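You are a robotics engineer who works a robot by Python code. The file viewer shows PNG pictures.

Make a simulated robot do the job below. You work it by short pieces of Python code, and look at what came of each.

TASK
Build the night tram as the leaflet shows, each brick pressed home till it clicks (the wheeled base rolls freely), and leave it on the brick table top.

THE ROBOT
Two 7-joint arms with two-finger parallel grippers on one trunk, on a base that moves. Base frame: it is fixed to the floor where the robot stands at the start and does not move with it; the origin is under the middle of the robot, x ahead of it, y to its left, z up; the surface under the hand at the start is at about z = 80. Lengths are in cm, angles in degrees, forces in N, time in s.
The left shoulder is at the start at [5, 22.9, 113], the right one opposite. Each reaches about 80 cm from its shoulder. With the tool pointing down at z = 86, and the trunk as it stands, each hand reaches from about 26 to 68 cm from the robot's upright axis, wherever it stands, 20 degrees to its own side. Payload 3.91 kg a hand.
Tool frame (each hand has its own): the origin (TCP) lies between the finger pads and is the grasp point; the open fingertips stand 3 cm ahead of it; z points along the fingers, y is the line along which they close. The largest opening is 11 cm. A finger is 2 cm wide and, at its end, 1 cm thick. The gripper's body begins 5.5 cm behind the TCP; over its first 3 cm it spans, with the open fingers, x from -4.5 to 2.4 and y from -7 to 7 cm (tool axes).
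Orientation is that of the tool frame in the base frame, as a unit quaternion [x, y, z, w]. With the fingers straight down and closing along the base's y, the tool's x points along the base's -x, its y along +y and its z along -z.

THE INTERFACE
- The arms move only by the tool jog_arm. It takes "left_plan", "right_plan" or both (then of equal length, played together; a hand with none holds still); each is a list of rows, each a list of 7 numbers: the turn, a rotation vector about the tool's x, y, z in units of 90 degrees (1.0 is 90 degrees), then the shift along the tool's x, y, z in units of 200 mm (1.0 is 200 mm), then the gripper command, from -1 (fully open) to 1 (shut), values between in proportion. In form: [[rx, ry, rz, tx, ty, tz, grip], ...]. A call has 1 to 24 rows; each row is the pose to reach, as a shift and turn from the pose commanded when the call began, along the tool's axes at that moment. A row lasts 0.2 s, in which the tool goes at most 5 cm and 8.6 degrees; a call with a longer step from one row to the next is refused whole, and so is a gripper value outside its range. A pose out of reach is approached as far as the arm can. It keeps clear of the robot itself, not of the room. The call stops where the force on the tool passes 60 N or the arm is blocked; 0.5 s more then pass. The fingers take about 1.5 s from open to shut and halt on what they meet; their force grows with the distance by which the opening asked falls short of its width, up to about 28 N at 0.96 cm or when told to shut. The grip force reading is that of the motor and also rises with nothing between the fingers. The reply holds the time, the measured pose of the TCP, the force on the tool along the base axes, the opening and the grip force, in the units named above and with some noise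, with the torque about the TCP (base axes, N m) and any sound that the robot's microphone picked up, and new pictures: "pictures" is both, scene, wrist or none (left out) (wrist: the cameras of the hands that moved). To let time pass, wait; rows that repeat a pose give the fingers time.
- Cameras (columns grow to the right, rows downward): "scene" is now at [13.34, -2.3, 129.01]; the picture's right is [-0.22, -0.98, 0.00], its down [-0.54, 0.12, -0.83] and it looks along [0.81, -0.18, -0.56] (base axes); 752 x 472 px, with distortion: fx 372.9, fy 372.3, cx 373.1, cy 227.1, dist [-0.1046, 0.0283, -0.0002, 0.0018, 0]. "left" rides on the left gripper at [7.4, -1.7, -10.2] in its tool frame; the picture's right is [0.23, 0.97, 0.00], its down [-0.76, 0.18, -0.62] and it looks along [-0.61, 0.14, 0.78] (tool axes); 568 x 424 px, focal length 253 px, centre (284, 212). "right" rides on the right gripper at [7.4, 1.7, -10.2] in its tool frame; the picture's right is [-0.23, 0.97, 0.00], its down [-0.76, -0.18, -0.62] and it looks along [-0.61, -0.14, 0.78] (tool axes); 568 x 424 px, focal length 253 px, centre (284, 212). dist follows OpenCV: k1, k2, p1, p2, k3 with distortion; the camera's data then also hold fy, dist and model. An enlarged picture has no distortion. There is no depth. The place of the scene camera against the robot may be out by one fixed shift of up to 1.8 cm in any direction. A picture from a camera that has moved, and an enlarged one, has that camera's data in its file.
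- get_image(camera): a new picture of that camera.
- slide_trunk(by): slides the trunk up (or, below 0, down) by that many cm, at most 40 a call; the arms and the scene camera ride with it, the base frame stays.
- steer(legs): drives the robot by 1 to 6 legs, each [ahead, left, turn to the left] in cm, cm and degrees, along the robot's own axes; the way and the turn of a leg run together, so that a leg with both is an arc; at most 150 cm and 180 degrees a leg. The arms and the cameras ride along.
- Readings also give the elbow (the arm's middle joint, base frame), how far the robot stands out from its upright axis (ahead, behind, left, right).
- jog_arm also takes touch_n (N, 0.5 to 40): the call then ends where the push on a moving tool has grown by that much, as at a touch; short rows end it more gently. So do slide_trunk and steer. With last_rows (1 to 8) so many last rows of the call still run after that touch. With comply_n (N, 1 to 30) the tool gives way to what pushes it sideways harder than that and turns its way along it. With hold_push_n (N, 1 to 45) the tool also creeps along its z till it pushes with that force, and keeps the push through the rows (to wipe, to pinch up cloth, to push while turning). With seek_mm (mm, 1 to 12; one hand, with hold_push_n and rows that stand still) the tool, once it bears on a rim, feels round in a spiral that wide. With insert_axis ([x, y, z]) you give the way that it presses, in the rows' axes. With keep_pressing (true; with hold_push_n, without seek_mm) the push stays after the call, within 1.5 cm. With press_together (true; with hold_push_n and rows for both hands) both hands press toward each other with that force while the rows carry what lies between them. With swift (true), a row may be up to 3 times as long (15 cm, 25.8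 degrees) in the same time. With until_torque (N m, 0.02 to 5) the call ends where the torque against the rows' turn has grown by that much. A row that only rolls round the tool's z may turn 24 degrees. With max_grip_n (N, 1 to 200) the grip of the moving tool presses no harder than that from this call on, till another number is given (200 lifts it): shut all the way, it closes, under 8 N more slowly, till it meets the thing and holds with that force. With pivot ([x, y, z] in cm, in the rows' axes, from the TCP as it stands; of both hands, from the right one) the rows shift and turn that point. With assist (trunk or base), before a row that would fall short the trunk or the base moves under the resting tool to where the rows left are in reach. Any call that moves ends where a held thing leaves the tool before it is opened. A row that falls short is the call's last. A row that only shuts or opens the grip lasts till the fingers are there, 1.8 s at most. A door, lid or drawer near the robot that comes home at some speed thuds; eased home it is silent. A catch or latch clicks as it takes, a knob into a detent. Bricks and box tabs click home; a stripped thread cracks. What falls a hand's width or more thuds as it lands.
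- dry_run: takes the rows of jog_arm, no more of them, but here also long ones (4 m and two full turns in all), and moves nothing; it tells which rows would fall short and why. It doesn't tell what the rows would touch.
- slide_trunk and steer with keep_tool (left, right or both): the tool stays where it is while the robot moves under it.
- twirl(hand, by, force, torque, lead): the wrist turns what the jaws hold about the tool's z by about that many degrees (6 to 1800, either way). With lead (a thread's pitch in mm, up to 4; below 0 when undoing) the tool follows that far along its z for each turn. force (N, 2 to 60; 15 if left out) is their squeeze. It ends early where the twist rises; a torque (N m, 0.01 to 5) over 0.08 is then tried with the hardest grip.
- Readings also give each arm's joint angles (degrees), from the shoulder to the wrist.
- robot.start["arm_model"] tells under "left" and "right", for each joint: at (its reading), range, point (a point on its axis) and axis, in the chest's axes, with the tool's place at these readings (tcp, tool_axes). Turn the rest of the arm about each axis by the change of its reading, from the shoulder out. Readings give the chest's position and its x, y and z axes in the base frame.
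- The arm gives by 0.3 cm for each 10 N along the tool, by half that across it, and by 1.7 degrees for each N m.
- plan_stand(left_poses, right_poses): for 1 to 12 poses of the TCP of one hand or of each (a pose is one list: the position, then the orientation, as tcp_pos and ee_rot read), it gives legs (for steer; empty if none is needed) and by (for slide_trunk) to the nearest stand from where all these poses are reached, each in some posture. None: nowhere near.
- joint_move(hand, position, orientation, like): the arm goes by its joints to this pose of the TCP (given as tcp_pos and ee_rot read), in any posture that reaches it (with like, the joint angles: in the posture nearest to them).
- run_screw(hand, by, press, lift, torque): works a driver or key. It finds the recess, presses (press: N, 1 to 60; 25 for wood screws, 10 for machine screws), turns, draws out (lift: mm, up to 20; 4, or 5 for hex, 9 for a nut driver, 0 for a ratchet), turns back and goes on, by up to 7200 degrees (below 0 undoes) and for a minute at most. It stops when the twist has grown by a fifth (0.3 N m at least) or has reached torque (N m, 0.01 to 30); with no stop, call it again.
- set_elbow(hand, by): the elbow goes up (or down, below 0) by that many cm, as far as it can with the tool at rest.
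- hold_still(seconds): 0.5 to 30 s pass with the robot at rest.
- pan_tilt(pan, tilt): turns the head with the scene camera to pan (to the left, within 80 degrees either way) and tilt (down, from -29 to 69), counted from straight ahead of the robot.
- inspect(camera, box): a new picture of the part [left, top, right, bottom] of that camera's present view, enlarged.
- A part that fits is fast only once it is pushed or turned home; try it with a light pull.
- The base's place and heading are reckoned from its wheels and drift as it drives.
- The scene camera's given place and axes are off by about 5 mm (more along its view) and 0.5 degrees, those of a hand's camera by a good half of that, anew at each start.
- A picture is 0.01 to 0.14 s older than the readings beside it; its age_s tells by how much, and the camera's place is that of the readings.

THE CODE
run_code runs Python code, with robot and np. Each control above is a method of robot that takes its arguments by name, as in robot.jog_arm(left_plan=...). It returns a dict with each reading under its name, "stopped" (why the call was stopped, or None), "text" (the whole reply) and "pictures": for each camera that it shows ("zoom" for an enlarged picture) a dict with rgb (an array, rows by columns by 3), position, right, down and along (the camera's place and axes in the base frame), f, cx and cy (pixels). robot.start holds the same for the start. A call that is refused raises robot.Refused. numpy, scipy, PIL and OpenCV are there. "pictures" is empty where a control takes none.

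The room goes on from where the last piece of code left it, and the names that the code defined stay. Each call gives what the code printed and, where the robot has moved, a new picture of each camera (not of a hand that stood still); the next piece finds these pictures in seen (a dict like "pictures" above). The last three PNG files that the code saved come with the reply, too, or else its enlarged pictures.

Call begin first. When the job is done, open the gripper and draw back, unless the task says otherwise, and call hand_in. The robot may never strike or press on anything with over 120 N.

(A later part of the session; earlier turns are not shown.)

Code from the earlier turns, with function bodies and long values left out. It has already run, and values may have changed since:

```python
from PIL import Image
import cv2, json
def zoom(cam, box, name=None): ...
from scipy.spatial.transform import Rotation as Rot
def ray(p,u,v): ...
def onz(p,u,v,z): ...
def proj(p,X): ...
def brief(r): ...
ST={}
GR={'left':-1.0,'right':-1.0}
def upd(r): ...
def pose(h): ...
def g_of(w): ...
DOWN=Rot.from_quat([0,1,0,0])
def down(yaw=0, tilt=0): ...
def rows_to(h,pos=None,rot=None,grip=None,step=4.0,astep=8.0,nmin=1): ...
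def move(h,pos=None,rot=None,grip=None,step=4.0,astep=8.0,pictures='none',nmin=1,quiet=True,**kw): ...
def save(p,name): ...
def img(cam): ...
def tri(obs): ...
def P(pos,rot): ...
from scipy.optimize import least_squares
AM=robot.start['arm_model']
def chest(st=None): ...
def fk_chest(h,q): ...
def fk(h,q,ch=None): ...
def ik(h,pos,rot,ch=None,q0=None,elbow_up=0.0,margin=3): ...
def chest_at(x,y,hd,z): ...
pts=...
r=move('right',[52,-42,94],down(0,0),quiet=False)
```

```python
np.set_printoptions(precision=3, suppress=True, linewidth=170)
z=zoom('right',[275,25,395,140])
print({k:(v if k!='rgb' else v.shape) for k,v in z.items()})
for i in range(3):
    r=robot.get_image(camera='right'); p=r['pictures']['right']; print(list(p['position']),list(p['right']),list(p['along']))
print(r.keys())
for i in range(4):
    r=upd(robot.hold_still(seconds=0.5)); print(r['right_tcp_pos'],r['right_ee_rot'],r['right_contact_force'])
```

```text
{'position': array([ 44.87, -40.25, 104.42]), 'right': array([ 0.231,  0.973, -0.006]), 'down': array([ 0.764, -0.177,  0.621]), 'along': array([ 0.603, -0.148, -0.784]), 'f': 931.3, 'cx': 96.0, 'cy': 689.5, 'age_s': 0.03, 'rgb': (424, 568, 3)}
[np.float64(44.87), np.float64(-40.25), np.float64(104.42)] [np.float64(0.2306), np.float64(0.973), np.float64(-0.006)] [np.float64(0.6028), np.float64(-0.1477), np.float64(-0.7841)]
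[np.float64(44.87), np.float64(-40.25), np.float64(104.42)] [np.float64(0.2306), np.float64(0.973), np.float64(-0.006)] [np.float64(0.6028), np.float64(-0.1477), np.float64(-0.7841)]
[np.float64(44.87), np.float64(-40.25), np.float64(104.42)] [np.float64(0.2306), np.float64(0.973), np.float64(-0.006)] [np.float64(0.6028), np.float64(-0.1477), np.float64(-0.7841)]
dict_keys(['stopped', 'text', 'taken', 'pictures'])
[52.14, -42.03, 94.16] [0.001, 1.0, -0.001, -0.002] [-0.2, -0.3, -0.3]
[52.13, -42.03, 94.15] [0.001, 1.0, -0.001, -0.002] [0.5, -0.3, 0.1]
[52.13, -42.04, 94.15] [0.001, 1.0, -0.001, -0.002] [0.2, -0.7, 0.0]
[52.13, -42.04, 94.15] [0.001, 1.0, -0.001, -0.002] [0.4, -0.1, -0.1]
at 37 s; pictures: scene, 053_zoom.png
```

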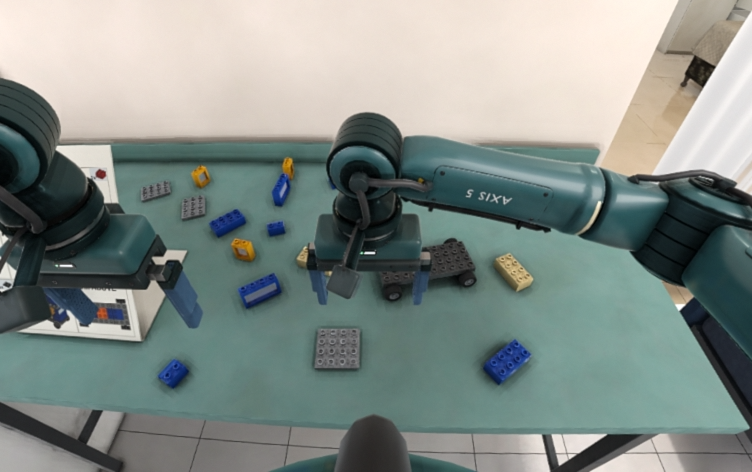

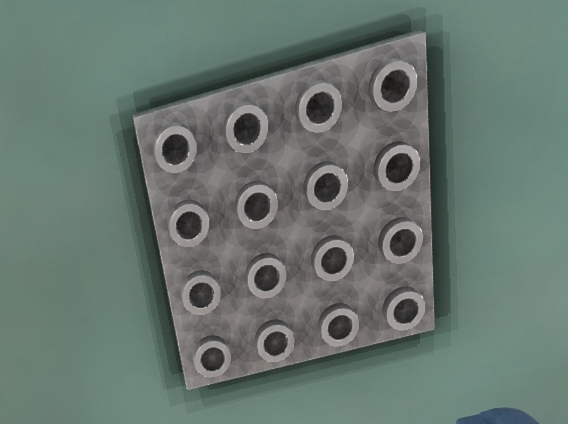

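```python
import copy
CAL={'left':np.zeros(6),'right':np.zeros(6),'scene':np.zeros(6)}
def corr(p,cam,d=None):
    d=CAL[cam] if d is None else d
    q=dict(p); A=np.stack([p['right'],p['down'],p['along']],1).astype(float)
    U,_,Vt=np.linalg.svd(A); A=U@Vt
    q['position']=np.array(p['position'])+A@d[:3]
    B=A@Rot.from_rotvec(np.radians(d[3:6])).as_matrix()
    q['right'],q['down'],q['along']=B[:,0],B[:,1],B[:,2]
    q['raw']=p
    return q
FULL={}
for c in('left','right','scene'):
    FULL[c]={k:v for k,v in robot.start['pictures'][c].items() if k in('f','fy','cx','cy','dist')}
def settle(t=0.5): return upd(robot.hold_still(seconds=t))
def look(cam,pts,margin=8):
    """zoomed picture around 3D points; returns corrected camera dict"""
    cur=corr(img(cam),cam)
    uv=proj(cur,pts); H,W=cur['rgb'].shape[:2]
    l,t=uv.min(0)-margin; r_,b=uv.max(0)+margin
    l=max(0,l);t=max(0,t);r_=min(W,r_);b=min(H,b)
    p=robot.inspect(camera=cam,box=[int(l),int(t),int(np.ceil(r_)),int(np.ceil(b))])['pictures']['zoom']
    q=corr(p,cam)
    if cam!='scene': q['tcp'],q['R']=pose(cam)
    return q
def grid(nx,ny,pitch=1.6):
    return np.array([[(i-(nx-1)/2)*pitch,(j-(ny-1)/2)*pitch,0] for i in range(nx) for j in range(ny)])
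def place_pts(loc,x,y,z,yaw): return Rot.from_euler('z',yaw,degrees=True).apply(loc)+[x,y,z]
def warp(p,c,half,res=0.02,ex=(1,0,0),ey=(0,1,0)):
    hx,hy=(half,half) if np.isscalar(half) else half
    nx=int(round(hx/res)); ny=int(round(hy/res))
    a,b=np.meshgrid(np.arange(-nx,nx+1)*res,np.arange(-ny,ny+1)*res)
    X=np.array(c)+a.reshape(-1,1)*np.array(ex)+b.reshape(-1,1)*np.array(ey)
    uv=proj(p,X).astype(np.float32).reshape(2*ny+1,2*nx+1,2)
    return cv2.remap(p['rgb'],uv[...,0]-0.5,uv[...,1]-0.5,cv2.INTER_LINEAR,borderMode=cv2.BORDER_CONSTANT)
RI,RO=0.30,0.47
def ring_t(res=0.02):
    n=int(round(0.5/res)); a,b=np.meshgrid(np.arange(-n,n+1)*res,np.arange(-n,n+1)*res); r=np.hypot(a,b)
    ring=np.clip((r-RI)/res+.5,0,1)*np.clip((RO-0.03-r)/res+.5,0,1)
    hole=np.clip((RI-r)/res+.5,0,1)*np.clip((r-RI+0.13)/res+.5,0,1)
    return (ring/ring.sum()-hole/hole.sum()).astype(np.float32)
def subpix(s):
    j,i=np.unravel_index(np.argmax(s),s.shape); di=dj=0
    if 0<i<s.shape[1]-1: di=0.5*(s[j,i-1]-s[j,i+1])/(s[j,i-1]-2*s[j,i]+s[j,i+1]-1e-12)
    if 0<j<s.shape[0]-1: dj=0.5*(s[j-1,i]-s[j+1,i])/(s[j-1,i]-2*s[j,i]+s[j+1,i]-1e-12)
    return i+di,j+dj,s[j,i]
def find_studs(p,pts,search=0.6,res=0.02):
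    T=ring_t(res); out=[]
    for c in pts:
        w=warp(p,c,search+0.5,res).astype(np.float32).mean(2)
        s=cv2.matchTemplate(w,T,cv2.TM_CCORR); i,j,sc=subpix(s); n=(s.shape[0]-1)/2
        X=np.array(c)+[(i-n)*res,(j-n)*res,0]
        out.append(np.r_[X,proj(p,X)[0],sc])
    return np.array(out)
c4=[onz(z,u,v,81.0) for u,v in[(175,149),(395,85),(405,310),(212,356)]]
print(np.array(c4)); print([np.linalg.norm(c4[i]-c4[i-1])/3 for i in range(4)])
cen=np.mean(c4,0); dd=c4[1]-c4[0]+c4[2]-c4[3]; yaw=np.degrees(np.arctan2(dd[1],dd[0]))-90; print(cen,yaw)
G4=place_pts(grid(4,4),*cen,yaw)
f=find_studs(z,G4); print(f)
r=move('left',[36,-6,106],down(0,0))
```

```text
[[ 48.533 -39.479  81.   ]
 [ 48.437 -34.74   81.   ]
 [ 53.166 -34.675  81.   ]
 [ 53.195 -39.391  81.   ]]
[np.float64(1.5542465394233902), np.float64(1.5800079421359674), np.float64(1.5767458231839269), np.float64(1.5720264542955933)]
[ 50.833 -37.071  81.   ] 0.760446969208985
[[ 48.547 -39.471  81.    175.454 149.511  95.693]
 [ 48.521 -37.89   81.    247.054 129.041  93.491]
 [ 48.493 -36.314  81.    320.15  107.979  91.576]
 [ 48.467 -34.736  81.    395.223  86.493  94.156]
 [ 50.124 -39.442  81.    189.016 225.535  94.615]
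 [ 50.097 -37.865  81.    257.363 206.854  92.56 ]
 [ 50.072 -36.287  81.    327.377 187.836  93.15 ]
 [ 50.046 -34.707  81.    399.184 168.295 104.203]
 [ 51.705 -39.416  81.    201.297 295.325  87.77 ]
 [ 51.678 -37.839  81.    266.849 278.272  92.569]
 [ 51.652 -36.258  81.    334.088 260.77   95.44 ]
 [ 51.623 -34.678  81.    402.779 242.791  93.809]
 [ 53.286 -39.388  81.    212.661 359.418  89.787]
 [ 53.26  -37.81   81.    275.702 343.774  89.577]
 [ 53.229 -36.231  81.    340.1   327.579  92.361]
 [ 53.205 -34.652  81.    405.985 311.289  93.921]]
at 38 s; pictures: scene, left
```

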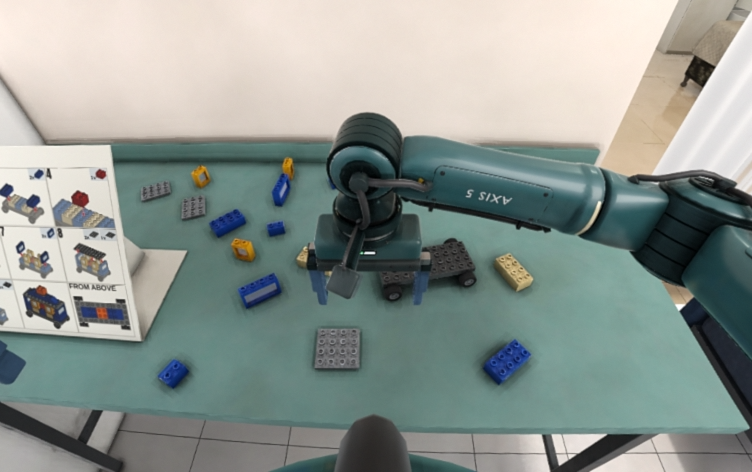

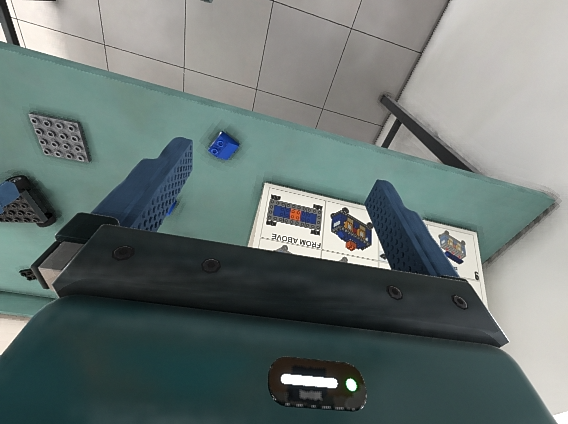

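```python
cen=np.array([50.87,-37.06,80.7]); G4=place_pts(grid(4,4),*cen,0.97)
DATA={'right':[],'left':[]}
def calib_view(h,yaw,zt,off=(0,0),tilt=0):
    R=down(yaw,tilt); o=Rot.from_euler('z',yaw,degrees=True).apply([off[0],off[1],0])
    move(h,[cen[0]+o[0],cen[1]+o[1],zt],R); settle()
    p=look(h,G4,margin=22)
    f=find_studs(p,G4,search=0.7)
    DATA[h].append((p,f)); print(yaw,zt,off,'mean off',(f[:,:2]-G4[:,:2]).mean(0),'sd',(f[:,:2]-G4[:,:2]).std(0),'score',f[:,5].min().round())
for a in [(0,94,(0,0)),(0,88,(0,0)),(0,100,(-3,0)),(-45,92,(0,0)),(-90,88,(0,0)),(-90,98,(-2,2)),(-135,92,(0,0)),(-180,88,(0,0)),(-180,96,(0,-2)),(-225,92,(0,0))]:
    calib_view('right',*a)
```

```text
0 94 (0, 0) mean off [0.213 0.027] sd [0.012 0.01 ] score 80.0
0 88 (0, 0) mean off [0.082 0.115] sd [0.009 0.007] score 88.0
0 100 (-3, 0) mean off [0.107 0.059] sd [0.008 0.007] score 82.0
-45 92 (0, 0) mean off [ 0.247 -0.156] sd [0.011 0.011] score 82.0
-90 88 (0, 0) mean off [ 0.012 -0.455] sd [0.009 0.014] score 91.0
-90 98 (-2, 2) mean off [-0.007 -0.37 ] sd [0.005 0.008] score 77.0
-135 92 (0, 0) mean off [-0.361 -0.475] sd [0.003 0.002] score 79.0
-180 88 (0, 0) mean off [-0.625 -0.231] sd [0.009 0.006] score 85.0
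-180 96 (0, -2) mean off [-0.56  -0.181] sd [0.005 0.005] score 91.0
-225 92 (0, 0) mean off [-0.62  -0.056] sd [0.01  0.009] score 78.0
at 56 s; pictures: scene, right, 095_zoom.png, 099_zoom.png, 103_zoom.png
```

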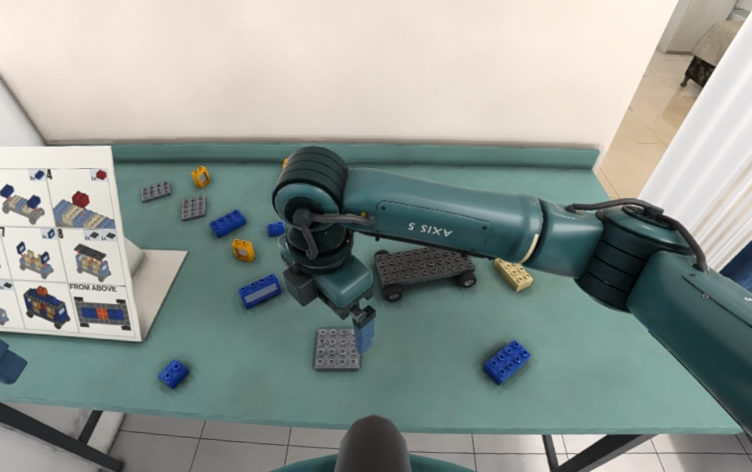

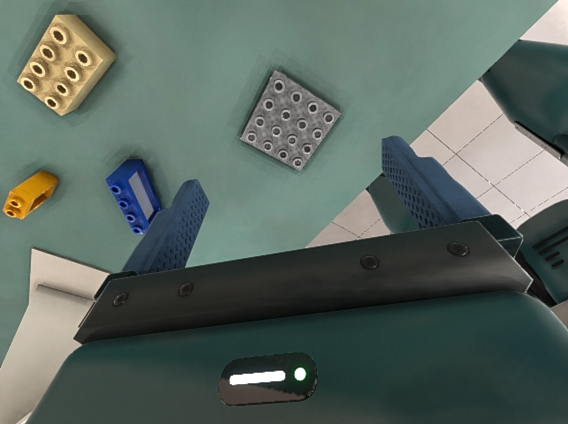

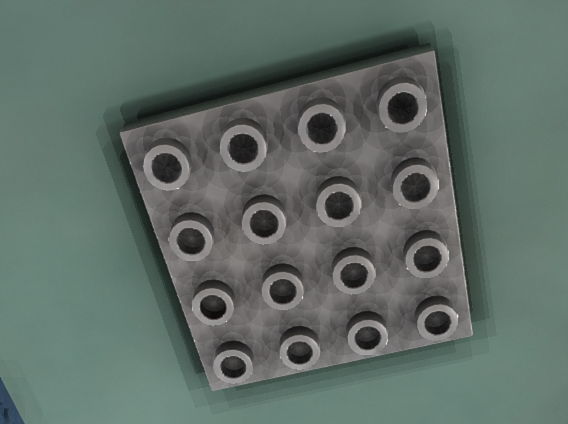

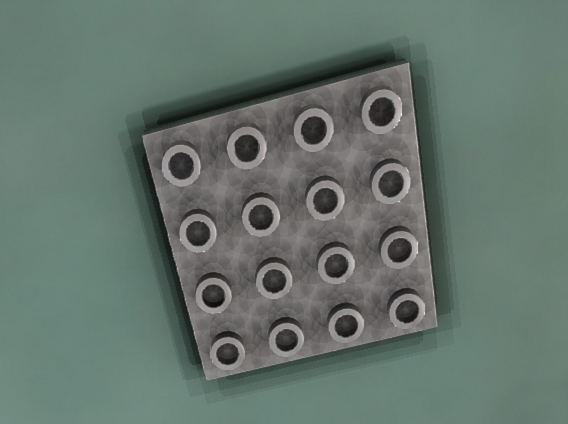

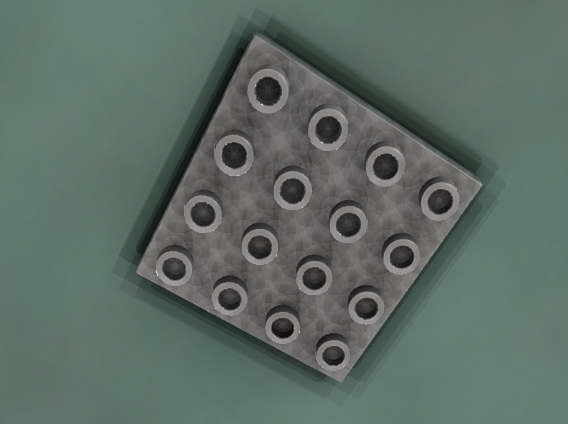

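```python
def calib_view2(h,yaw,tilt,roll,dist):
    R=down(yaw,tilt)*Rot.from_euler('x',roll,degrees=True)
    pos=cen-R.apply([1.0,0,dist])
    move(h,pos,R); settle()
    p=look(h,G4,margin=22)
    f=find_studs(p,G4,search=0.75)
    DATA[h].append((p,f)); print(yaw,tilt,roll,'mean off',(f[:,:2]-G4[:,:2]).mean(0),'sd',(f[:,:2]-G4[:,:2]).std(0),'score',f[:,5].min().round())
for a in [(-180,-25,0,12),(-90,-25,0,12),(-90,15,0,12),(-45,0,20,13),(-45,0,-20,13),(0,-20,0,12),(0,15,0,12)]:
    calib_view2('right',*a)
def fitcal(h,free_pitch=True):
    def res(x):
        out=[]
        G=place_pts(grid(4,4,x[10] if free_pitch else 1.6),*x[6:10])
        for p,f in DATA[h]:
            q=corr(p['raw'],h,x[:6]); d=np.linalg.norm(G.mean(0)-q['position'])
            out.append(((proj(q,G)-f[:,3:5])*d/q['f']).ravel())
        return np.r_[np.concatenate(out),(x[10]-1.6)*1e-3]
    s=least_squares(res,np.r_[np.zeros(6),cen,0.97,1.6],loss='soft_l1',f_scale=0.03)
    print(s.x); rr=s.fun[:-1].reshape(len(DATA[h]),16,2); print(np.c_[rr.mean(1),rr.std(1)])
    return s.x
x=fitcal('right'); x=fitcal('right',False)
Image.fromarray(np.zeros((8,8,3),np.uint8)).save('a.png')
```

```text
-180 -25 0 mean off [-0.51  -0.181] sd [0.006 0.005] score 76.0
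-90 -25 0 mean off [-0.053 -0.17 ] sd [0.008 0.008] score 81.0
-90 15 0 mean off [-0.02  -0.629] sd [0.01  0.016] score 99.0
-45 0 20 mean off [ 0.074 -0.221] sd [0.002 0.004] score 94.0
-45 0 -20 mean off [ 0.213 -0.165] sd [0.009 0.007] score 84.0
0 -20 0 mean off [-0.086  0.116] sd [0.011 0.01 ] score 88.0
0 15 0 mean off [0.181 0.102] sd [0.006 0.002] score 89.0
[ -0.347  -0.054  -0.499  -0.066   0.098   0.412  50.634 -37.136  80.996   0.658   1.609]
[[ 0.047 -0.121  0.003  0.007]
 [ 0.022  0.031  0.008  0.011]
 [ 0.011 -0.02   0.002  0.003]
 [-0.12  -0.021  0.006  0.006]
 [-0.052 -0.013  0.006  0.011]
 [-0.057  0.072  0.002  0.009]
 [-0.017 -0.019  0.005  0.005]
 [ 0.042 -0.047  0.005  0.004]
 [ 0.052 -0.002  0.006  0.002]
 [-0.066  0.086  0.012  0.005]
 [ 0.067 -0.088  0.004  0.006]
 [ 0.029  0.133  0.004  0.002]
 [-0.071 -0.058  0.009  0.006]
 [-0.042  0.028  0.002  0.009]
 [ 0.021 -0.015  0.003  0.007]
 [ 0.005  0.104  0.006  0.003]
 [ 0.001  0.064  0.011  0.002]]
[ -0.35   -0.071  -0.387  -0.02    0.12    0.377  50.634 -37.136  80.994   0.701   1.6  ]
[[ 0.047 -0.123  0.003  0.006]
 [ 0.022  0.036  0.007  0.011]
 [ 0.012 -0.013  0.005  0.006]
 [-0.12  -0.021  0.007  0.007]
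 [-0.052 -0.008  0.006  0.01 ]
 [-0.064  0.077  0.005  0.012]
 [-0.017 -0.017  0.004  0.004]
 [ 0.044 -0.041  0.005  0.004]
 [ 0.062 -0.005  0.007  0.004]
 [-0.064  0.085  0.01   0.005]
 [ 0.068 -0.093  0.003  0.004]
 [ 0.028  0.128  0.003  0.003]
 [-0.071 -0.063  0.007  0.006]
 [-0.042  0.021  0.002  0.01 ]
 [ 0.02  -0.022  0.003  0.005]
 [ 0.005  0.096  0.004  0.002]
 [ 0.001  0.056  0.009  0.002]]
at 72 s; pictures: scene, right, a.png
```

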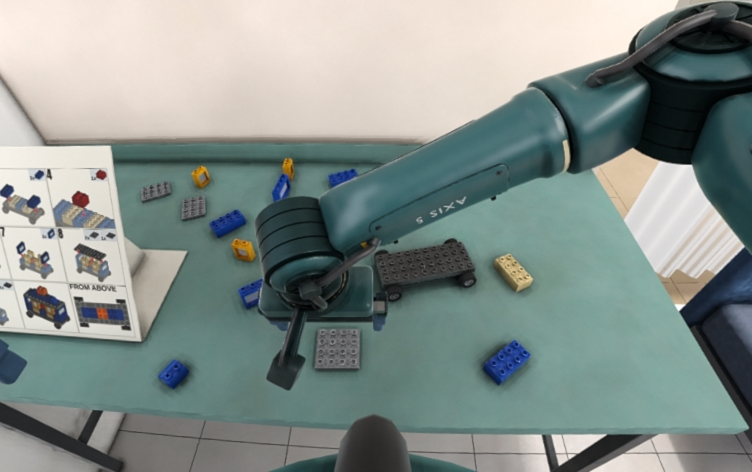

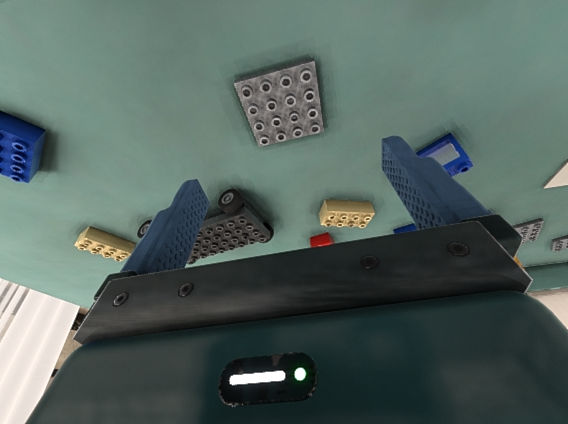

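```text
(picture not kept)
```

```python
CAL['right']=x[:6].copy(); cen=x[6:9].copy(); G4=place_pts(grid(4,4),*x[6:10])
def noimg(): 
    pass
def pnp_grid(p,loc,f,x0):
    def res(x):
        G=place_pts(loc,*x); return (proj(p,G)-f[:,3:5]).ravel()
    s=least_squares(res,x0,loss='soft_l1',f_scale=0.7); return s.x
T0=np.array([50.6,-37.1,89.0]); R0=down(-90)
move('right',T0+[0,0,3],R0); 
for d in [(0,0,3),(2,0,0),(-2,0,0),(0,2,0),(0,-2,0),(0,0,-2),(0,0,3),(0.2,0,0),(-0.2,0,0),(0,0.2,0),(0,-0.2,0)]:
    move('right',T0+d,R0); settle(); move('right',T0,R0); settle()
    p=look('right',G4,margin=15); f=find_studs(p,G4,0.4)
    print(d,'tcp',p['tcp']-T0,'rot',(p['R']*R0.inv()).as_rotvec(degrees=True),'plate',pnp_grid(p,grid(4,4),f,x[6:10])-x[6:10])
Image.fromarray(np.zeros((8,8,3),np.uint8)).save('a.png')
```

```text
(0, 0, 3) tcp [ 0.17 -0.04  0.13] rot [ 0.567  0.081 -0.   ] plate [ 0.043  0.072  0.033 -0.034]
right at [ 52.43 -37.21  88.74] err 0.33 cm 0.3 deg F [-0.9 -0.4  0.4]
(2, 0, 0) tcp [0.05 0.01 0.16] rot [-0.567 -0.081  0.162] plate [0.002 0.002 0.085 0.015]
(-2, 0, 0) tcp [-0.07  0.14  0.06] rot [ 0.    -0.162 -0.   ] plate [-0.037  0.196 -0.004  0.023]
(0, 2, 0) tcp [-0.06 -0.01 -0.04] rot [ 0.    -0.162 -0.   ] plate [-0.153 -0.005 -0.076 -0.044]
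(0, -2, 0) tcp [ 0.01 -0.08  0.07] rot [-0.162 -0.     0.162] plate [-0.079  0.079 -0.021  0.012]
(0, 0, -2) tcp [ 0.14  0.16 -0.1 ] rot [ 0.324 -0.162 -0.324] plate [ 0.009  0.035  0.009 -0.088]
(0, 0, 3) tcp [-0.09  0.17  0.01] rot [ 0.    -0.162  0.162] plate [ 0.011 -0.034 -0.099  0.064]
(0.2, 0, 0) tcp [0.17 0.16 0.16] rot [0.    0.    0.162] plate [-0.094  0.036 -0.051  0.078]
(-0.2, 0, 0) tcp [-0.07  0.05 -0.07] rot [0.    0.    0.162] plate [-0.037  0.139  0.034  0.108]
(0, 0.2, 0) tcp [ 0.16 -0.05  0.12] rot [-0.162 -0.     0.162] plate [-0.063  0.092  0.013 -0.   ]
(0, -0.2, 0) tcp [-0.03  0.01  0.01] rot [-0.081  0.081 -0.486] plate [ 0.005  0.063  0.06  -0.051]
at 99 s; pictures: scene, right, a.png
```

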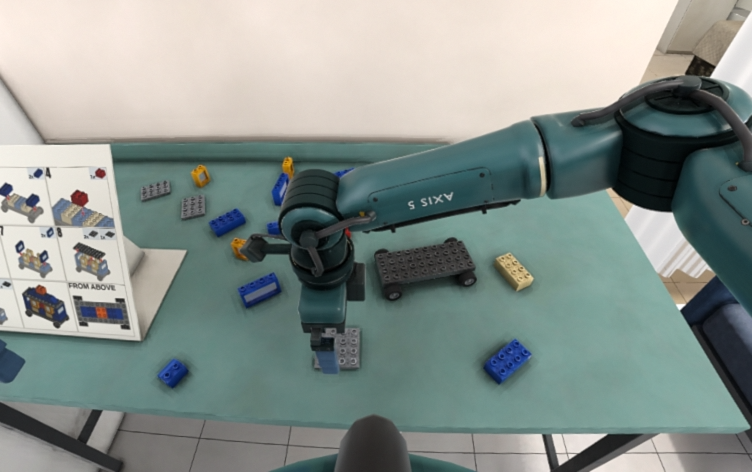

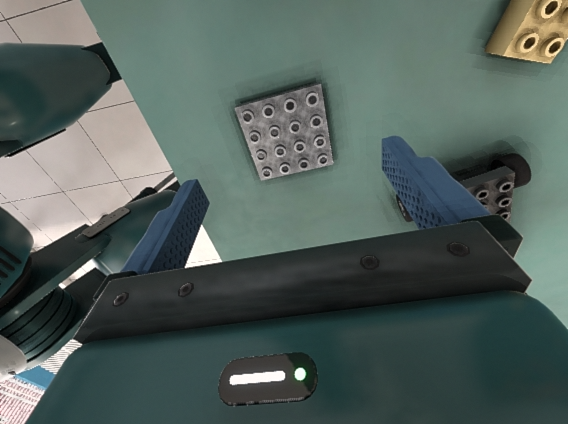

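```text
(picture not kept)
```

```python
def mount(h):
    Ps=[];Rs=[]
    for p,f in DATA[h]:
        raw=p['raw']; A=np.stack([raw['right'],raw['down'],raw['along']],1)
        Ps.append(p['R'].inv().apply(raw['position']-p['tcp'])); Rs.append((p['R'].inv()*Rot.from_matrix(A)).as_quat())
    print(np.mean(Ps,0),np.std(Ps,0)); Rm=Rot.from_quat(Rs).mean(); print(Rm.as_matrix().T, np.degrees((Rot.from_quat(Rs)*Rm.inv()).magnitude()).max())
    return np.mean(Ps,0),Rm
MOUNT={'right':mount('right')}
def cam_at(p,h,pos,R):
    """picture p with the camera placed by tool pose (pos,R) and the calibrated mount"""
    mp,mR=MOUNT[h]; A=(R*mR).as_matrix()
    q=dict(p.get('raw',p)); q['position']=pos+R.apply(mp); q['right'],q['down'],q['along']=A[:,0],A[:,1],A[:,2]
    q=corr(q,h); q['tcp']=pos; q['R']=R
    return q
def rel(h,d,rv=(0,0,0),n=None,**kw):
    d=np.array(d,float); rv=np.array(rv,float)
    n=n or int(max(1,np.ceil(np.linalg.norm(d)/4),np.ceil(np.linalg.norm(rv)/8)))
    rows=[list(map(float,list(rv*(i/n)/90)+list(d*(i/n)/20)+[GR[h]])) for i in range(1,n+1)]
    return upd(robot.jog_arm(**{h+'_plan':rows},pictures='none',**kw))
def pnp6(p,loc,uv,x0):
    def res(x):
        G=Rot.from_euler('xyz',[x[4],x[5],x[3]],degrees=True).apply(loc)+x[:3]; return (proj(p,G)-uv).ravel()
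    s=least_squares(res,np.r_[x0,np.zeros(6-len(x0))],loss='soft_l1',f_scale=0.7); return s.x
cum=np.zeros(3)
for d in [(0,0,0),(0,0,0),(2,0,0),(-2,0,0),(-2,0,0),(2,0,0),(0,2,0),(0,-2,0),(0,-2,0),(0,2,0),(0,0,-3),(0,0,3),(0.1,0,0),(0.1,0,0),(-0.1,0,0),(-0.1,0,0),(0,0.1,0),(0,0.1,0),(0,-0.1,0),(0,-0.1,0),(0,0,1),(0,0,1),(0,0,-2)]:
    rel('right',R0.inv().apply(d)); cum=cum+d; settle()
    p=look('right',G4,margin=15); f=find_studs(p,G4,0.4)
    q=cam_at(p,'right',T0+cum,R0)
    print(d,'read',p['tcp']-T0-cum,'plate',pnp6(q,grid(4,4),f[:,3:5],x[6:10])-np.r_[x[6:10],0,0])
Image.fromarray(np.zeros((8,8,3),np.uint8)).save('a.png')
```

```text
[  7.337   1.7   -10.304] [0.06  0.076 0.103]
[[-0.227  0.974  0.001]
 [-0.762 -0.177 -0.623]
 [-0.606 -0.142  0.782]] 0.22551894922545113
(0, 0, 0) read [-0.03  0.01  0.01] plate [-0.057  0.074 -0.081  0.483 -0.155 -0.314]
(0, 0, 0) read [-0.03  0.    0.01] plate [-0.059  0.075 -0.085  0.475 -0.207 -0.27 ]
(2, 0, 0) read [ 0.17 -0.25 -0.02] plate [-0.125  0.205 -0.091  0.477 -0.2   -0.216]
(-2, 0, 0) read [-0.04  0.    0.08] plate [-0.029  0.138 -0.096  0.493 -0.209 -0.251]
(-2, 0, 0) read [-0.02 -0.16 -0.03] plate [-0.018  0.123  0.016  0.5   -0.184 -0.33 ]
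(2, 0, 0) read [ 0.12 -0.08 -0.04] plate [-0.114  0.152  0.02   0.5   -0.202 -0.317]
(0, 2, 0) read [0.03 0.01 0.04] plate [-0.01   0.121 -0.052  0.485 -0.161 -0.254]
(0, -2, 0) read [ 0.06 -0.04  0.09] plate [-0.103  0.059 -0.048  0.498 -0.16  -0.275]
(0, -2, 0) read [-0.07 -0.09 -0.15] plate [-0.037  0.113  0.001  0.485 -0.249 -0.25 ]
(0, 2, 0) read [ 0.09 -0.05  0.01] plate [-0.043  0.147 -0.005  0.487 -0.244 -0.258]
(0, 0, -3) read [-0.03 -0.04  0.02] plate [-0.058  0.048  0.006  0.508 -0.25  -0.305]
(0, 0, 3) read [0.01 0.13 0.17] plate [ 0.041 -0.135 -0.071  0.459 -0.191 -0.248]
(0.1, 0, 0) read [-0.09  0.11  0.13] plate [ 0.028 -0.022 -0.065  0.511 -0.177 -0.336]
(0.1, 0, 0) read [0.05 0.13 0.  ] plate [-0.039 -0.03   0.022  0.48  -0.214 -0.199]
(-0.1, 0, 0) read [0.14 0.05 0.02] plate [-0.041 -0.028  0.023  0.507 -0.23  -0.274]
(-0.1, 0, 0) read [-0.05  0.04 -0.04] plate [-0.047 -0.022  0.018  0.507 -0.227 -0.3  ]
(0, 0.1, 0) read [-0.08  0.04  0.07] plate [-0.052 -0.026 -0.086  0.494 -0.255 -0.265]
(0, 0.1, 0) read [0.05 0.08 0.14] plate [-0.043 -0.028 -0.071  0.475 -0.152 -0.318]
(0, -0.1, 0) read [0.04 0.04 0.09] plate [-0.051 -0.021 -0.079  0.489 -0.206 -0.234]
(0, -0.1, 0) read [0.02 0.08 0.07] plate [-0.059 -0.016 -0.084  0.509 -0.226 -0.334]
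(0, 0, 1) read [0.   0.17 0.01] plate [-0.046 -0.016 -0.024  0.505 -0.206 -0.243]
(0, 0, 1) read [ 0.09 -0.03  0.05] plate [-0.06  -0.025 -0.03   0.488 -0.16  -0.233]
(0, 0, -2) read [ 0.01  0.04 -0.05] plate [-0.049 -0.019 -0.014  0.497 -0.288 -0.278]
at 123 s; pictures: scene, a.png
```

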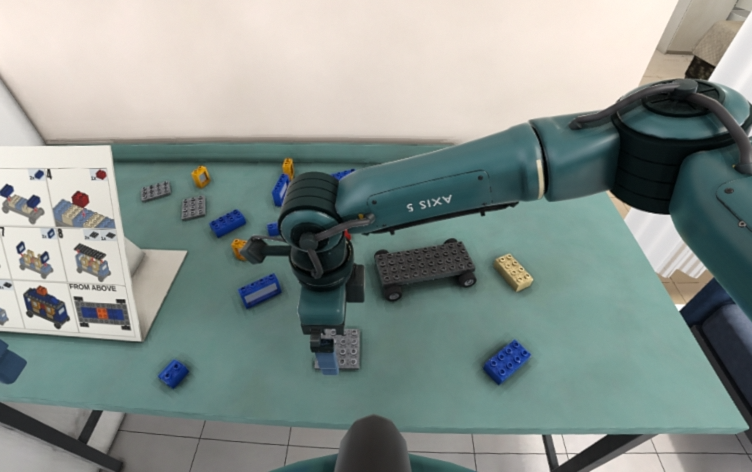

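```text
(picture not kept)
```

```python
from scipy.ndimage import map_coordinates, gaussian_filter
PAR=dict(ri=0.30,ro=0.47,hs=0.40,gap=0.01)
# part models: origin at centre of the body's top face, z up; nx along local x, ny along local y
def model(nx,ny,h,kind='brick'):
    m=dict(nx=nx,ny=ny,h=h,kind=kind,studs=grid(nx,ny))
    if kind=='slope': m['studs']=np.array([[-0.8,-0.8,0],[-0.8,0.8,0]])   # slope falls toward +x
    return m
def samples(m,par=None,ds=0.16,box=True):
    par=par or PAR
    P=[];T=[];K=[]
    a=np.linspace(0,2*np.pi,20,endpoint=False)
    for s in m['studs']:
        for k,r in((0,par['ri']),(1,par['ro'])):
            P.append(s+np.c_[r*np.cos(a),r*np.sin(a),np.full(len(a),par['hs'])]); T.append(np.c_[-np.sin(a),np.cos(a),0*a]); K+=[k]*len(a)
    if box:
        X=m['nx']*0.8-par['gap'];Y=m['ny']*0.8-par['gap'];h=m['h']
        def seg(p,q,k,n):
            p=np.array(p,float);q=np.array(q,float); t=(np.arange(n)+0.5)/n; t=0.05+0.9*t
            P.append(p+(q-p)*t[:,None]); T.append(np.tile((q-p)/np.linalg.norm(q-p),(n,1))); K.extend([k]*n)
        n_x=int(m['nx']*1.6/ds); n_y=int(m['ny']*1.6/ds); n_h=max(2,int(round(m['h']/0.64)*4))
        if m['kind']=='slope':
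            hl=m.get('lip',0.4)
            for s in(-1,1):
                seg((-X,s*Y,0),(0,s*Y,0),2,n_x//2); seg((0,s*Y,0),(X,s*Y,-h+hl),2,n_x//2); seg((-X,s*Y,-h),(X,s*Y,-h),3,n_x); seg((-X,s*Y,0),(-X,s*Y,-h),4,n_h)
                seg((s*X,-Y,-h),(s*X,Y,-h),3,n_y)
            seg((-X,-Y,0),(-X,Y,0),2,n_y); seg((0,-Y,0),(0,Y,0),2,n_y)
        else:
            for s in(-1,1):
                for zz,k in((0,2),(-h,3)):
                    seg((-X,s*Y,zz),(X,s*Y,zz),k,n_x); seg((s*X,-Y,zz),(s*X,Y,zz),k,n_y)
                for s2 in(-1,1): seg((s*X,s2*Y,0),(s*X,s2*Y,-h),4,n_h)
    return np.concatenate(P),np.concatenate(T),np.array(K)
def xR(x): return Rot.from_euler('z',x[3],degrees=True) if len(x)<6 else Rot.from_euler('xyz',[x[4],x[5],x[3]],degrees=True)
def hit_box(o,X,c,R,half,eps=0.03):
    ol=R.inv().apply(o-c); d=R.inv().apply(X-c)-ol; half=np.array(half)-eps
    with np.errstate(divide='ignore',invalid='ignore'):
        t1=(-half-ol)/d; t2=(half-ol)/d
    tn=np.minimum(t1,t2).max(1); tf=np.maximum(t1,t2).min(1)
    return (tn<tf)&(tn<1)&(tf>0)
def occl_part(o,X,m,x,grow=0.0,studs=True):
    R=xR(x); c=np.array(x[:3]); h=m['h']
    if m['kind']=='slope':
        hid=hit_box(o,X,c+R.apply([-0.8,0,-h/2]),R,[0.8+grow,1.6+grow,h/2+grow],0.04)
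        for k in range(4):
            hh=h-(h-0.4)*(k+(1 if grow==0 else 0))/4
            hid|=hit_box(o,X,c+R.apply([0.2*(k+1)-0.2,0,-h+hh/2]),R,[0.2*(k+1)+0.2+grow,1.6+grow,hh/2+grow],0.04)
    else: hid=hit_box(o,X,c+R.apply([0,0,-h/2]),R,[m['nx']*0.8+grow,m['ny']*0.8+grow,h/2+grow],0.04)
    if studs:
        ol=R.inv().apply(o-c); Xl=R.inv().apply(X-c); d=Xl-ol
        for zz in(PAR['hs'],PAR['hs']/2):
            t=(zz-ol[2])/d[:,2]; Q=ol+d*t[:,None]
            dist=np.linalg.norm(Q[:,None,:2]-m['studs'][None,:,:2],axis=2).min(1)
            hid|=(dist<PAR['ro']+0.05+grow)&(t<1-0.003)
    return hid
def occl_fingers(p,X,w):
    o=p['position']; R=p['R']; c=p['tcp']; hid=np.zeros(len(X),bool)
    for s in(-1,1):
        hid|=hit_box(o,X,c+R.apply([0,s*(w/2+0.55),1.3]),R,[1.12,0.62,1.85],0)
        hid|=hit_box(o,X,c+R.apply([0,s*(w/2+0.9),-3.0]),R,[1.2,1.0,3.2],0)
    hid|=hit_box(o,X,c+R.apply([-1,0,-7.0]),R,[3.6,8,1.7],0)
    return hid
def prep(p):
    if 'lab' not in p:
        im=np.sqrt(p['rgb'].astype(np.float32)+4)*16
        p['lab']=[gaussian_filter(im[...,k],0.8) for k in range(3)]
    return p['lab']
def edge_search(p,X,T,rng_px):
    uv=proj(p,X); t=proj(p,X+T*0.01)-uv; t/=np.linalg.norm(t,axis=1,keepdims=True)+1e-12; n=np.c_[-t[:,1],t[:,0]]
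    s=np.arange(-rng_px-1,rng_px+1.01,0.5); ims=prep(p); g2=0
    for im in ims:
        v=0
        for k in(-1.5,0,1.5):
            Q=uv[:,None,:]+n[:,None,:]*s[None,:,None]+t[:,None,:]*k
            v=v+map_coordinates(im,[Q[...,1]-0.5,Q[...,0]-0.5],order=1,mode='nearest')/3
        g2=g2+(v[:,2:]-v[:,:-2])**2
    g=np.sqrt(g2/3); s=s[1:-1]
    pk=np.zeros_like(g,bool); pk[:,1:-1]=(g[:,1:-1]>=g[:,:-2])&(g[:,1:-1]>=g[:,2:])
    sc=np.where(pk,g*np.exp(-0.5*(s/(0.8*rng_px))**2),0); i=np.clip(sc.argmax(1),1,len(s)-2); a=np.arange(len(X))
    den=g[a,i-1]-2*g[a,i]+g[a,i+1]; off=s[i]+0.5*np.clip(0.5*(g[a,i-1]-g[a,i+1])/np.where(den==0,-1,den),-1,1)
    H,W=p['rgb'].shape[:2]; ok=(sc.max(1)>1.2)&(uv[:,0]>3)&(uv[:,0]<W-3)&(uv[:,1]>3)&(uv[:,1]<H-3)
    return uv+n*off[:,None],n,np.where(ok,np.minimum(g[a,i]/6,1),0)
def fit(ps,m,x0,occ=(),w=None,free=(0,1,2,3),prior=None,ranges=(0.16,0.1,0.06,0.05),kinds=(0,1,2,3,4),parts=None):
    """fit pose x=[x,y,z,yaw,rx,ry] of model m (or of a list parts=[(model,local xyz,local yaw)]) to pictures ps"""
    if isinstance(ps,dict): ps=[ps]
    x=np.r_[x0,np.zeros(6-len(x0))].astype(float); xin=x.copy(); free=list(free)
    parts=parts or [(m,(0,0,0),0)]
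    L=[];TL=[];K=[]
    for mm,lp,ly in parts:
        a,b,k=samples(mm); Rl=Rot.from_euler('z',ly,degrees=True); L.append(Rl.apply(a)+lp); TL.append(Rl.apply(b)); K.append(k)
    L=np.concatenate(L);TL=np.concatenate(TL);K=np.concatenate(K); keep=np.isin(K,kinds); L,TL,K=L[keep],TL[keep],K[keep]
    for rg in ranges:
        obs=[]
        for p in ps:
            R=xR(x); X=R.apply(L)+x[:3]; o=p['position']; hid=np.zeros(len(X),bool)
            for mm,lp,ly in parts: hid|=occl_part(o,X,mm,np.r_[R.apply(lp)+x[:3],x[3]+ly,x[4:6]] if ly==0 else np.r_[R.apply(lp)+x[:3],x[3]+ly])
            for mm,xx in occ: hid|=occl_part(o,X,mm,xx,0.12)
            if w is not None and 'tcp' in p: hid|=occl_fingers(p,X,w)
            v=np.where(~hid)[0]; sc=p['f']/np.linalg.norm(x[:3]-o)
            if len(v)==0: continue
            uv,n,wt=edge_search(p,X[v],R.apply(TL[v]),max(2.0,rg*sc)); obs.append((p,v,uv,n,wt,sc))
        def res(y):
            xx=x.copy(); xx[free]=y; R=xR(xx)
            out=[((proj(p,R.apply(L[v])+xx[:3])-uv)*n).sum(1)/sc*wt for p,v,uv,n,wt,sc in obs]
            if prior is not None: out.append(np.repeat(((xx-xin)/np.array(prior))[free]*0.01,4))
            return np.concatenate(out)
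        s=least_squares(res,x[free],loss='cauchy',f_scale=max(0.012,rg/5)); x[free]=s.x
    wt=np.concatenate([o[4] for o in obs]); r=s.fun[:len(wt)]/np.maximum(wt,1e-6); inl=(np.abs(r)<0.025)&(wt>0.2)
    return x,dict(n=len(wt),inl=inl.mean(),rms=float(np.sqrt((r[inl]**2).mean())) if inl.any() else 9,obs=obs,L=L,K=K,x=x,r=r,wt=wt)
def overlay(infos,i=0,scale=1.5):
    if isinstance(infos,dict): infos=[infos]
    p=infos[0]['obs'][i][0]; im=cv2.resize(p['rgb'],None,fx=scale,fy=scale,interpolation=cv2.INTER_CUBIC)
    for inf,col in zip(infos,[(255,255,0),(255,0,255),(0,255,255),(255,128,0)]*8):
        v=inf['obs'][i][1]; uv=proj(inf['obs'][i][0],xR(inf['x']).apply(inf['L'][v])+inf['x'][:3])*scale
        for u in uv.astype(int):
            if 0<=u[0]<im.shape[1]-1 and 0<=u[1]<im.shape[0]-1: im[u[1]:u[1]+2,u[0]:u[0]+2]=col
    return im
M44=model(4,4,0.64)
out=[]
for p,f in DATA['right']:
    q=corr(p['raw'],'right'); xs=pnp6(q,grid(4,4),f[:,3:5],np.r_[cen,0.7]); 
    out.append((q,xs))
# dimensions
obs=[]
for q,xs in out:
    x0=xs.copy(); x0[2]-=PAR['hs']; L,T,K=samples(M44); R=xR(xs); X=R.apply(L)+x0[:3]
    v=np.where(~occl_part(q['position'],X,M44,x0))[0]; sc=q['f']/np.linalg.norm(xs[:3]-q['position'])
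    uv,n,wt=edge_search(q,X[v],R.apply(T[v]),0.08*sc); obs.append((q,xs,v,uv,n,wt,sc))
def res(y):
    par=dict(ri=y[0],ro=y[1],hs=y[2],gap=y[3]); L,T,K=samples(dict(M44,h=y[4]),par); L=L-[0,0,y[2]]
    return np.concatenate([((proj(q,xR(xs).apply(L[v])+xs[:3])-uv)*n).sum(1)/sc*wt for q,xs,v,uv,n,wt,sc in obs])
s=least_squares(res,[0.3,0.47,0.4,0.01,0.64],loss='cauchy',f_scale=0.015); print(s.x)
PAR.update(ri=s.x[0],ro=s.x[1],hs=s.x[2],gap=s.x[3])
q,xs=out[14]; xx,inf=fit(q,dict(M44,h=s.x[4]),xs[:4]-[0,0,PAR['hs'],0],free=range(6)); print(xx,xs,inf['inl'],inf['rms']); save(overlay(inf),'a.png')
```

```text
Traceback (most recent call last):
  File "code20", line 132, in <module>
    s=least_squares(res,[0.3,0.47,0.4,0.01,0.64],loss='cauchy',f_scale=0.015); print(s.x)
  File "code20", line 131, in res
    return np.concatenate([((proj(q,xR(xs).apply(L[v])+xs[:3])-uv)*n).sum(1)/sc*wt for q,xs,v,uv,n,wt,sc in obs])
                                                 ~^^^
IndexError: index 968 is out of bounds for axis 0 with size 968
at 123 s; pictures: none, as the robot has not moved
```

```python
def res(y):
    par=dict(ri=y[0],ro=y[1],hs=y[2],gap=y[3]); L,T,K=samples(M44,par); L[:,2]=np.where(L[:,2]<0,L[:,2]*y[4]/0.64,L[:,2]); L=L-[0,0,y[2]]
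    return np.concatenate([((proj(q,xR(xs).apply(L[v])+xs[:3])-uv)*n).sum(1)/sc*wt for q,xs,v,uv,n,wt,sc in obs])
s=least_squares(res,[0.3,0.47,0.4,0.01,0.64],loss='cauchy',f_scale=0.015); print(s.x)
PAR.update(ri=s.x[0],ro=s.x[1],hs=s.x[2],gap=s.x[3])
q,xs=out[14]; xx,inf=fit(q,M44,xs[:4]-[0,0,PAR['hs'],0],free=range(6)); print(xx,xs,inf['inl'],inf['rms']); save(overlay(inf),'a.png')
q,xs=out[12]; xx,inf=fit(q,M44,xs[:4]-[0,0,PAR['hs'],0],free=range(6)); print(xx,xs,inf['inl'],inf['rms']); save(overlay(inf),'b.png')
```

```text
[0.293 0.463 0.418 0.016 0.567]
[ 50.643 -37.161  80.538   0.673   0.02   -0.415] [ 50.638 -37.161  80.964   0.662  -0.01   -0.428] 0.9494117647058824 0.005711816804035125
[ 50.687 -37.23   80.549   0.926  -0.315  -0.377] [ 50.682 -37.225  80.979   0.926  -0.356  -0.353] 0.9392133492252682 0.006774684527477325
at 123 s; pictures: a.png, b.png
```

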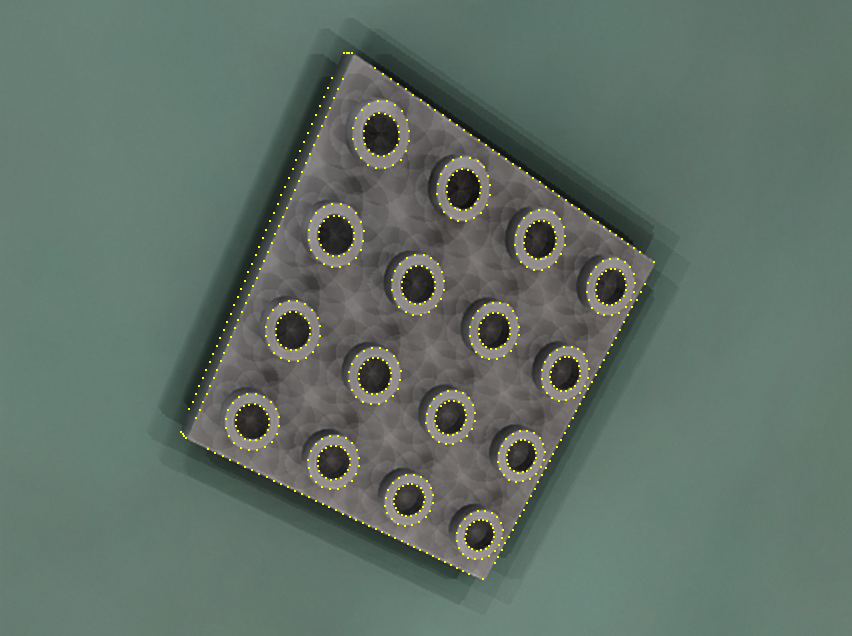

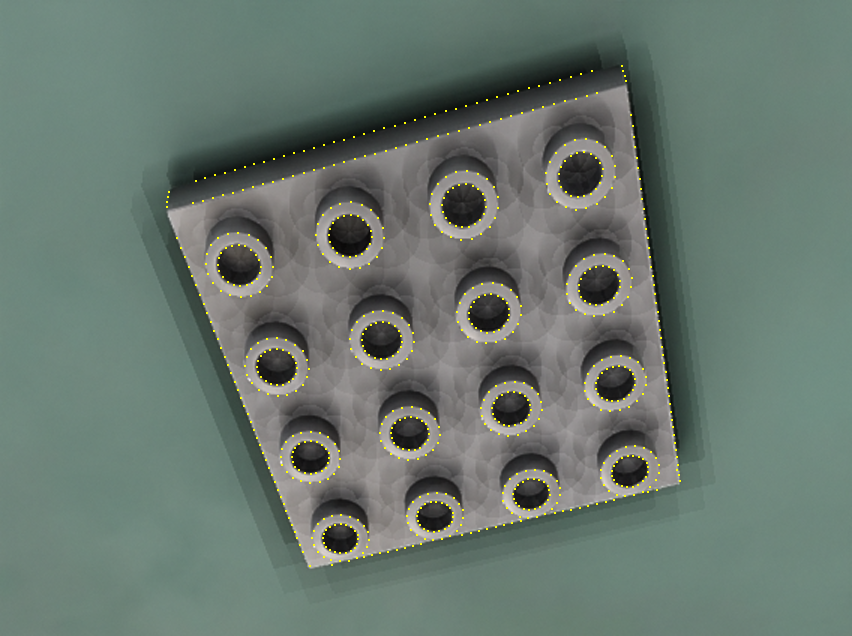

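```python
PAR.update(ri=0.293,ro=0.463,hs=0.43,gap=0.016)
move('right',[48,-45,100],down(-60)); move('right',[46,-72,102],down(0))
move('left',[46,-30,102],down(0))
for a in [(0,94,(0,0)),(0,88,(0,0)),(45,92,(0,0)),(90,88,(0,0)),(90,98,(-2,-2)),(135,92,(0,0)),(180,88,(0,0)),(225,92,(0,0))]:
    calib_view('left',*a)
for a in [(180,-25,0,12),(90,-25,0,12),(90,15,0,12),(45,0,20,13),(45,0,-20,13),(0,-20,0,12),(0,15,0,12)]:
    calib_view2('left',*a)
xl=fitcal('left',False); MOUNT['left']=mount('left')
def blank(): Image.fromarray(np.zeros((4,4,3),np.uint8)).save('a.png')
blank()
```

```text
0 94 (0, 0) mean off [0.29  0.234] sd [0.022 0.022] score 85.0
left at [ 50.7  -37.34  88.26] err 0.34 cm 0.2 deg F [ 0.2 -0.1 -0.1]
0 88 (0, 0) mean off [0.198 0.243] sd [0.029 0.029] score 85.0
45 92 (0, 0) mean off [0.025 0.282] sd [0.02  0.017] score 91.0
90 88 (0, 0) mean off [-0.057  0.202] sd [0.029 0.028] score 89.0
left at [ 52.83 -39.2   98.23] err 0.31 cm 0.3 deg F [ 0.3  0.3 -0.8]
90 98 (-2, -2) mean off [-0.16   0.275] sd [0.01  0.009] score 90.0
135 92 (0, 0) mean off [-0.205  0.122] sd [0.014 0.014] score 89.0
180 88 (0, 0) mean off [-0.131 -0.036] sd [0.021 0.022] score 88.0
225 92 (0, 0) mean off [ 0.167 -0.089] sd [0.024 0.022] score 90.0
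180 -25 0 mean off [ 0.001 -0.107] sd [0.028 0.028] score 81.0
90 -25 0 mean off [-0.153  0.274] sd [0.027 0.028] score 88.0
90 15 0 mean off [-0.1    0.164] sd [0.019 0.018] score 99.0
45 0 20 mean off [0.136 0.269] sd [0.017 0.017] score 95.0
45 0 -20 mean off [0.085 0.343] sd [0.014 0.011] score 106.0
0 -20 0 mean off [0.072 0.223] sd [0.02  0.018] score 95.0
left at [ 48.22 -37.02  92.96] err 0.32 cm 0.4 deg F [0.1 0.5 0.6]
0 15 0 mean off [0.344 0.263] sd [0.005 0.007] score 91.0
[  0.033   0.146  -0.436   0.294  -0.397  -0.081  50.699 -37.058  81.192   0.644   1.6  ]
[[ 0.04  -0.045  0.011  0.015]
 [-0.033 -0.004  0.011  0.014]
 [-0.016  0.047  0.002  0.002]
 [ 0.01   0.008  0.01   0.011]
 [-0.009 -0.014  0.003  0.003]
 [ 0.021 -0.058  0.003  0.007]
 [ 0.036 -0.057  0.007  0.012]
 [-0.05   0.116  0.005  0.002]
 [-0.022  0.02   0.01   0.008]
 [-0.031 -0.139  0.013  0.014]
 [-0.03   0.164  0.007  0.01 ]
 [ 0.035 -0.008  0.005  0.002]
 [ 0.093  0.015  0.004  0.005]
 [ 0.002  0.114  0.004  0.007]
 [ 0.003 -0.021  0.005  0.002]]
[  7.369  -1.743 -10.261] [0.115 0.104 0.077]
[[ 0.227  0.974  0.   ]
 [-0.762  0.178 -0.623]
 [-0.607  0.141  0.782]] 0.207683055462517
at 160 s; pictures: scene, right, left
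```

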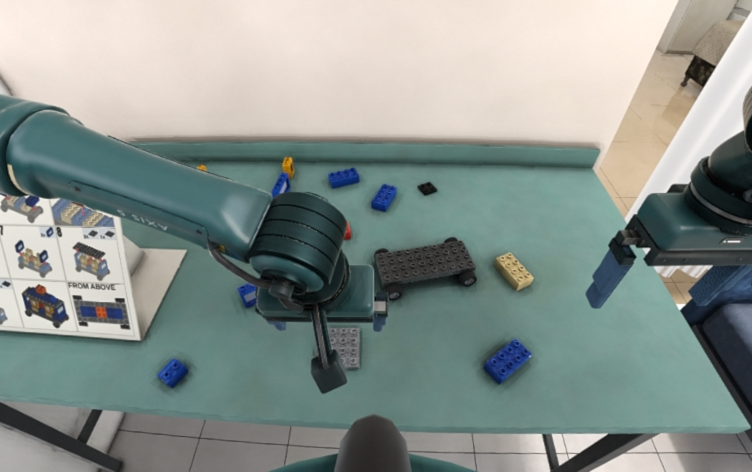

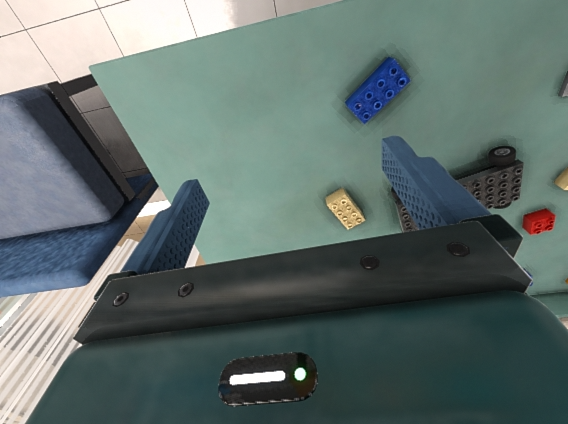

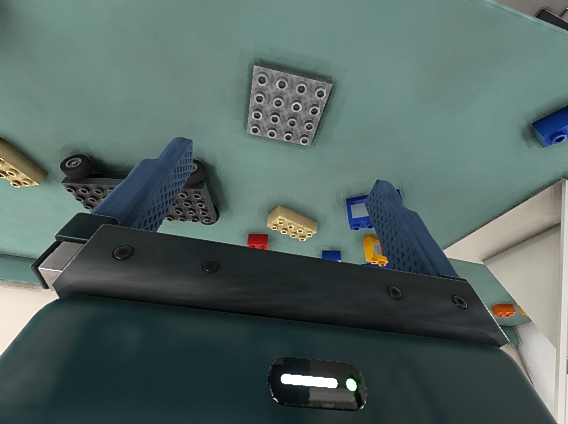

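```python
CAL['left']=xl[:6].copy()
M44=model(4,4,0.6)
def touch_test(h):
    move(h,[50.66,-37.1,88],down(0.7)); settle(); move(h,[50.66,-37.1,83.9],down(0.7),step=1.5); settle()
    def meas():
        p=look(h,G4,margin=15); f=find_studs(p,G4,0.4); xs=pnp6(p,grid(4,4),f[:,3:5],np.r_[cen,0.7])
        q=cam_at(p,h,np.zeros(3),DOWN); xs2=pnp6(q,grid(4,4),f[:,3:5],np.r_[xs[:3]-p['tcp'],0])
        print(' tcp',p['tcp'],'plate studs',xs,'rel',xs2)
    meas()
    r=rel(h,(0,0,1.4),n=14,touch_n=3); print(r['stopped'],r[h+'_tcp_pos'],r[h+'_contact_force'])
    r=settle(1.0); print(r[h+'_tcp_pos'],r[h+'_contact_force']); meas()
    rel(h,(0,0,-0.15)); r=settle(1.0); print(r[h+'_tcp_pos'],r[h+'_contact_force']); meas()
    rel(h,(0,0,-10))
touch_test('left')
```

```text
tcp [ 50.63 -37.08  83.83] plate studs [ 50.656 -37.084  81.151   0.576  -0.302   0.011] rel [ 0.121  0.035 -2.67  -0.273 -0.375  0.16 ]
stopped in row 12 (left hand): the force on the tool changed by as much as was asked; the commanded pose now lies on the row's line, as far along as the tool got [50.66, -37.09, 82.96] [-0.2, 0.0, 1.2]
[50.56, -37.16, 83.0] [-0.2, -0.5, -0.2]
 tcp [ 50.56 -37.16  83.  ] plate studs [ 50.76  -36.978  81.082   0.636  -0.291  -0.045] rel [ 0.097  0.086 -1.886 -0.255 -0.367  0.159]
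[50.58, -37.06, 83.06] [0.6, -0.7, -0.1]
 tcp [ 50.58 -37.06  83.06] plate studs [ 50.727 -36.886  81.113   0.612  -0.244   0.102] rel [ 0.092 -0.017 -1.984 -0.262 -0.356  0.214]
at 169 s; pictures: scene, left, 364_zoom.png, 368_zoom.png, 372_zoom.png
```

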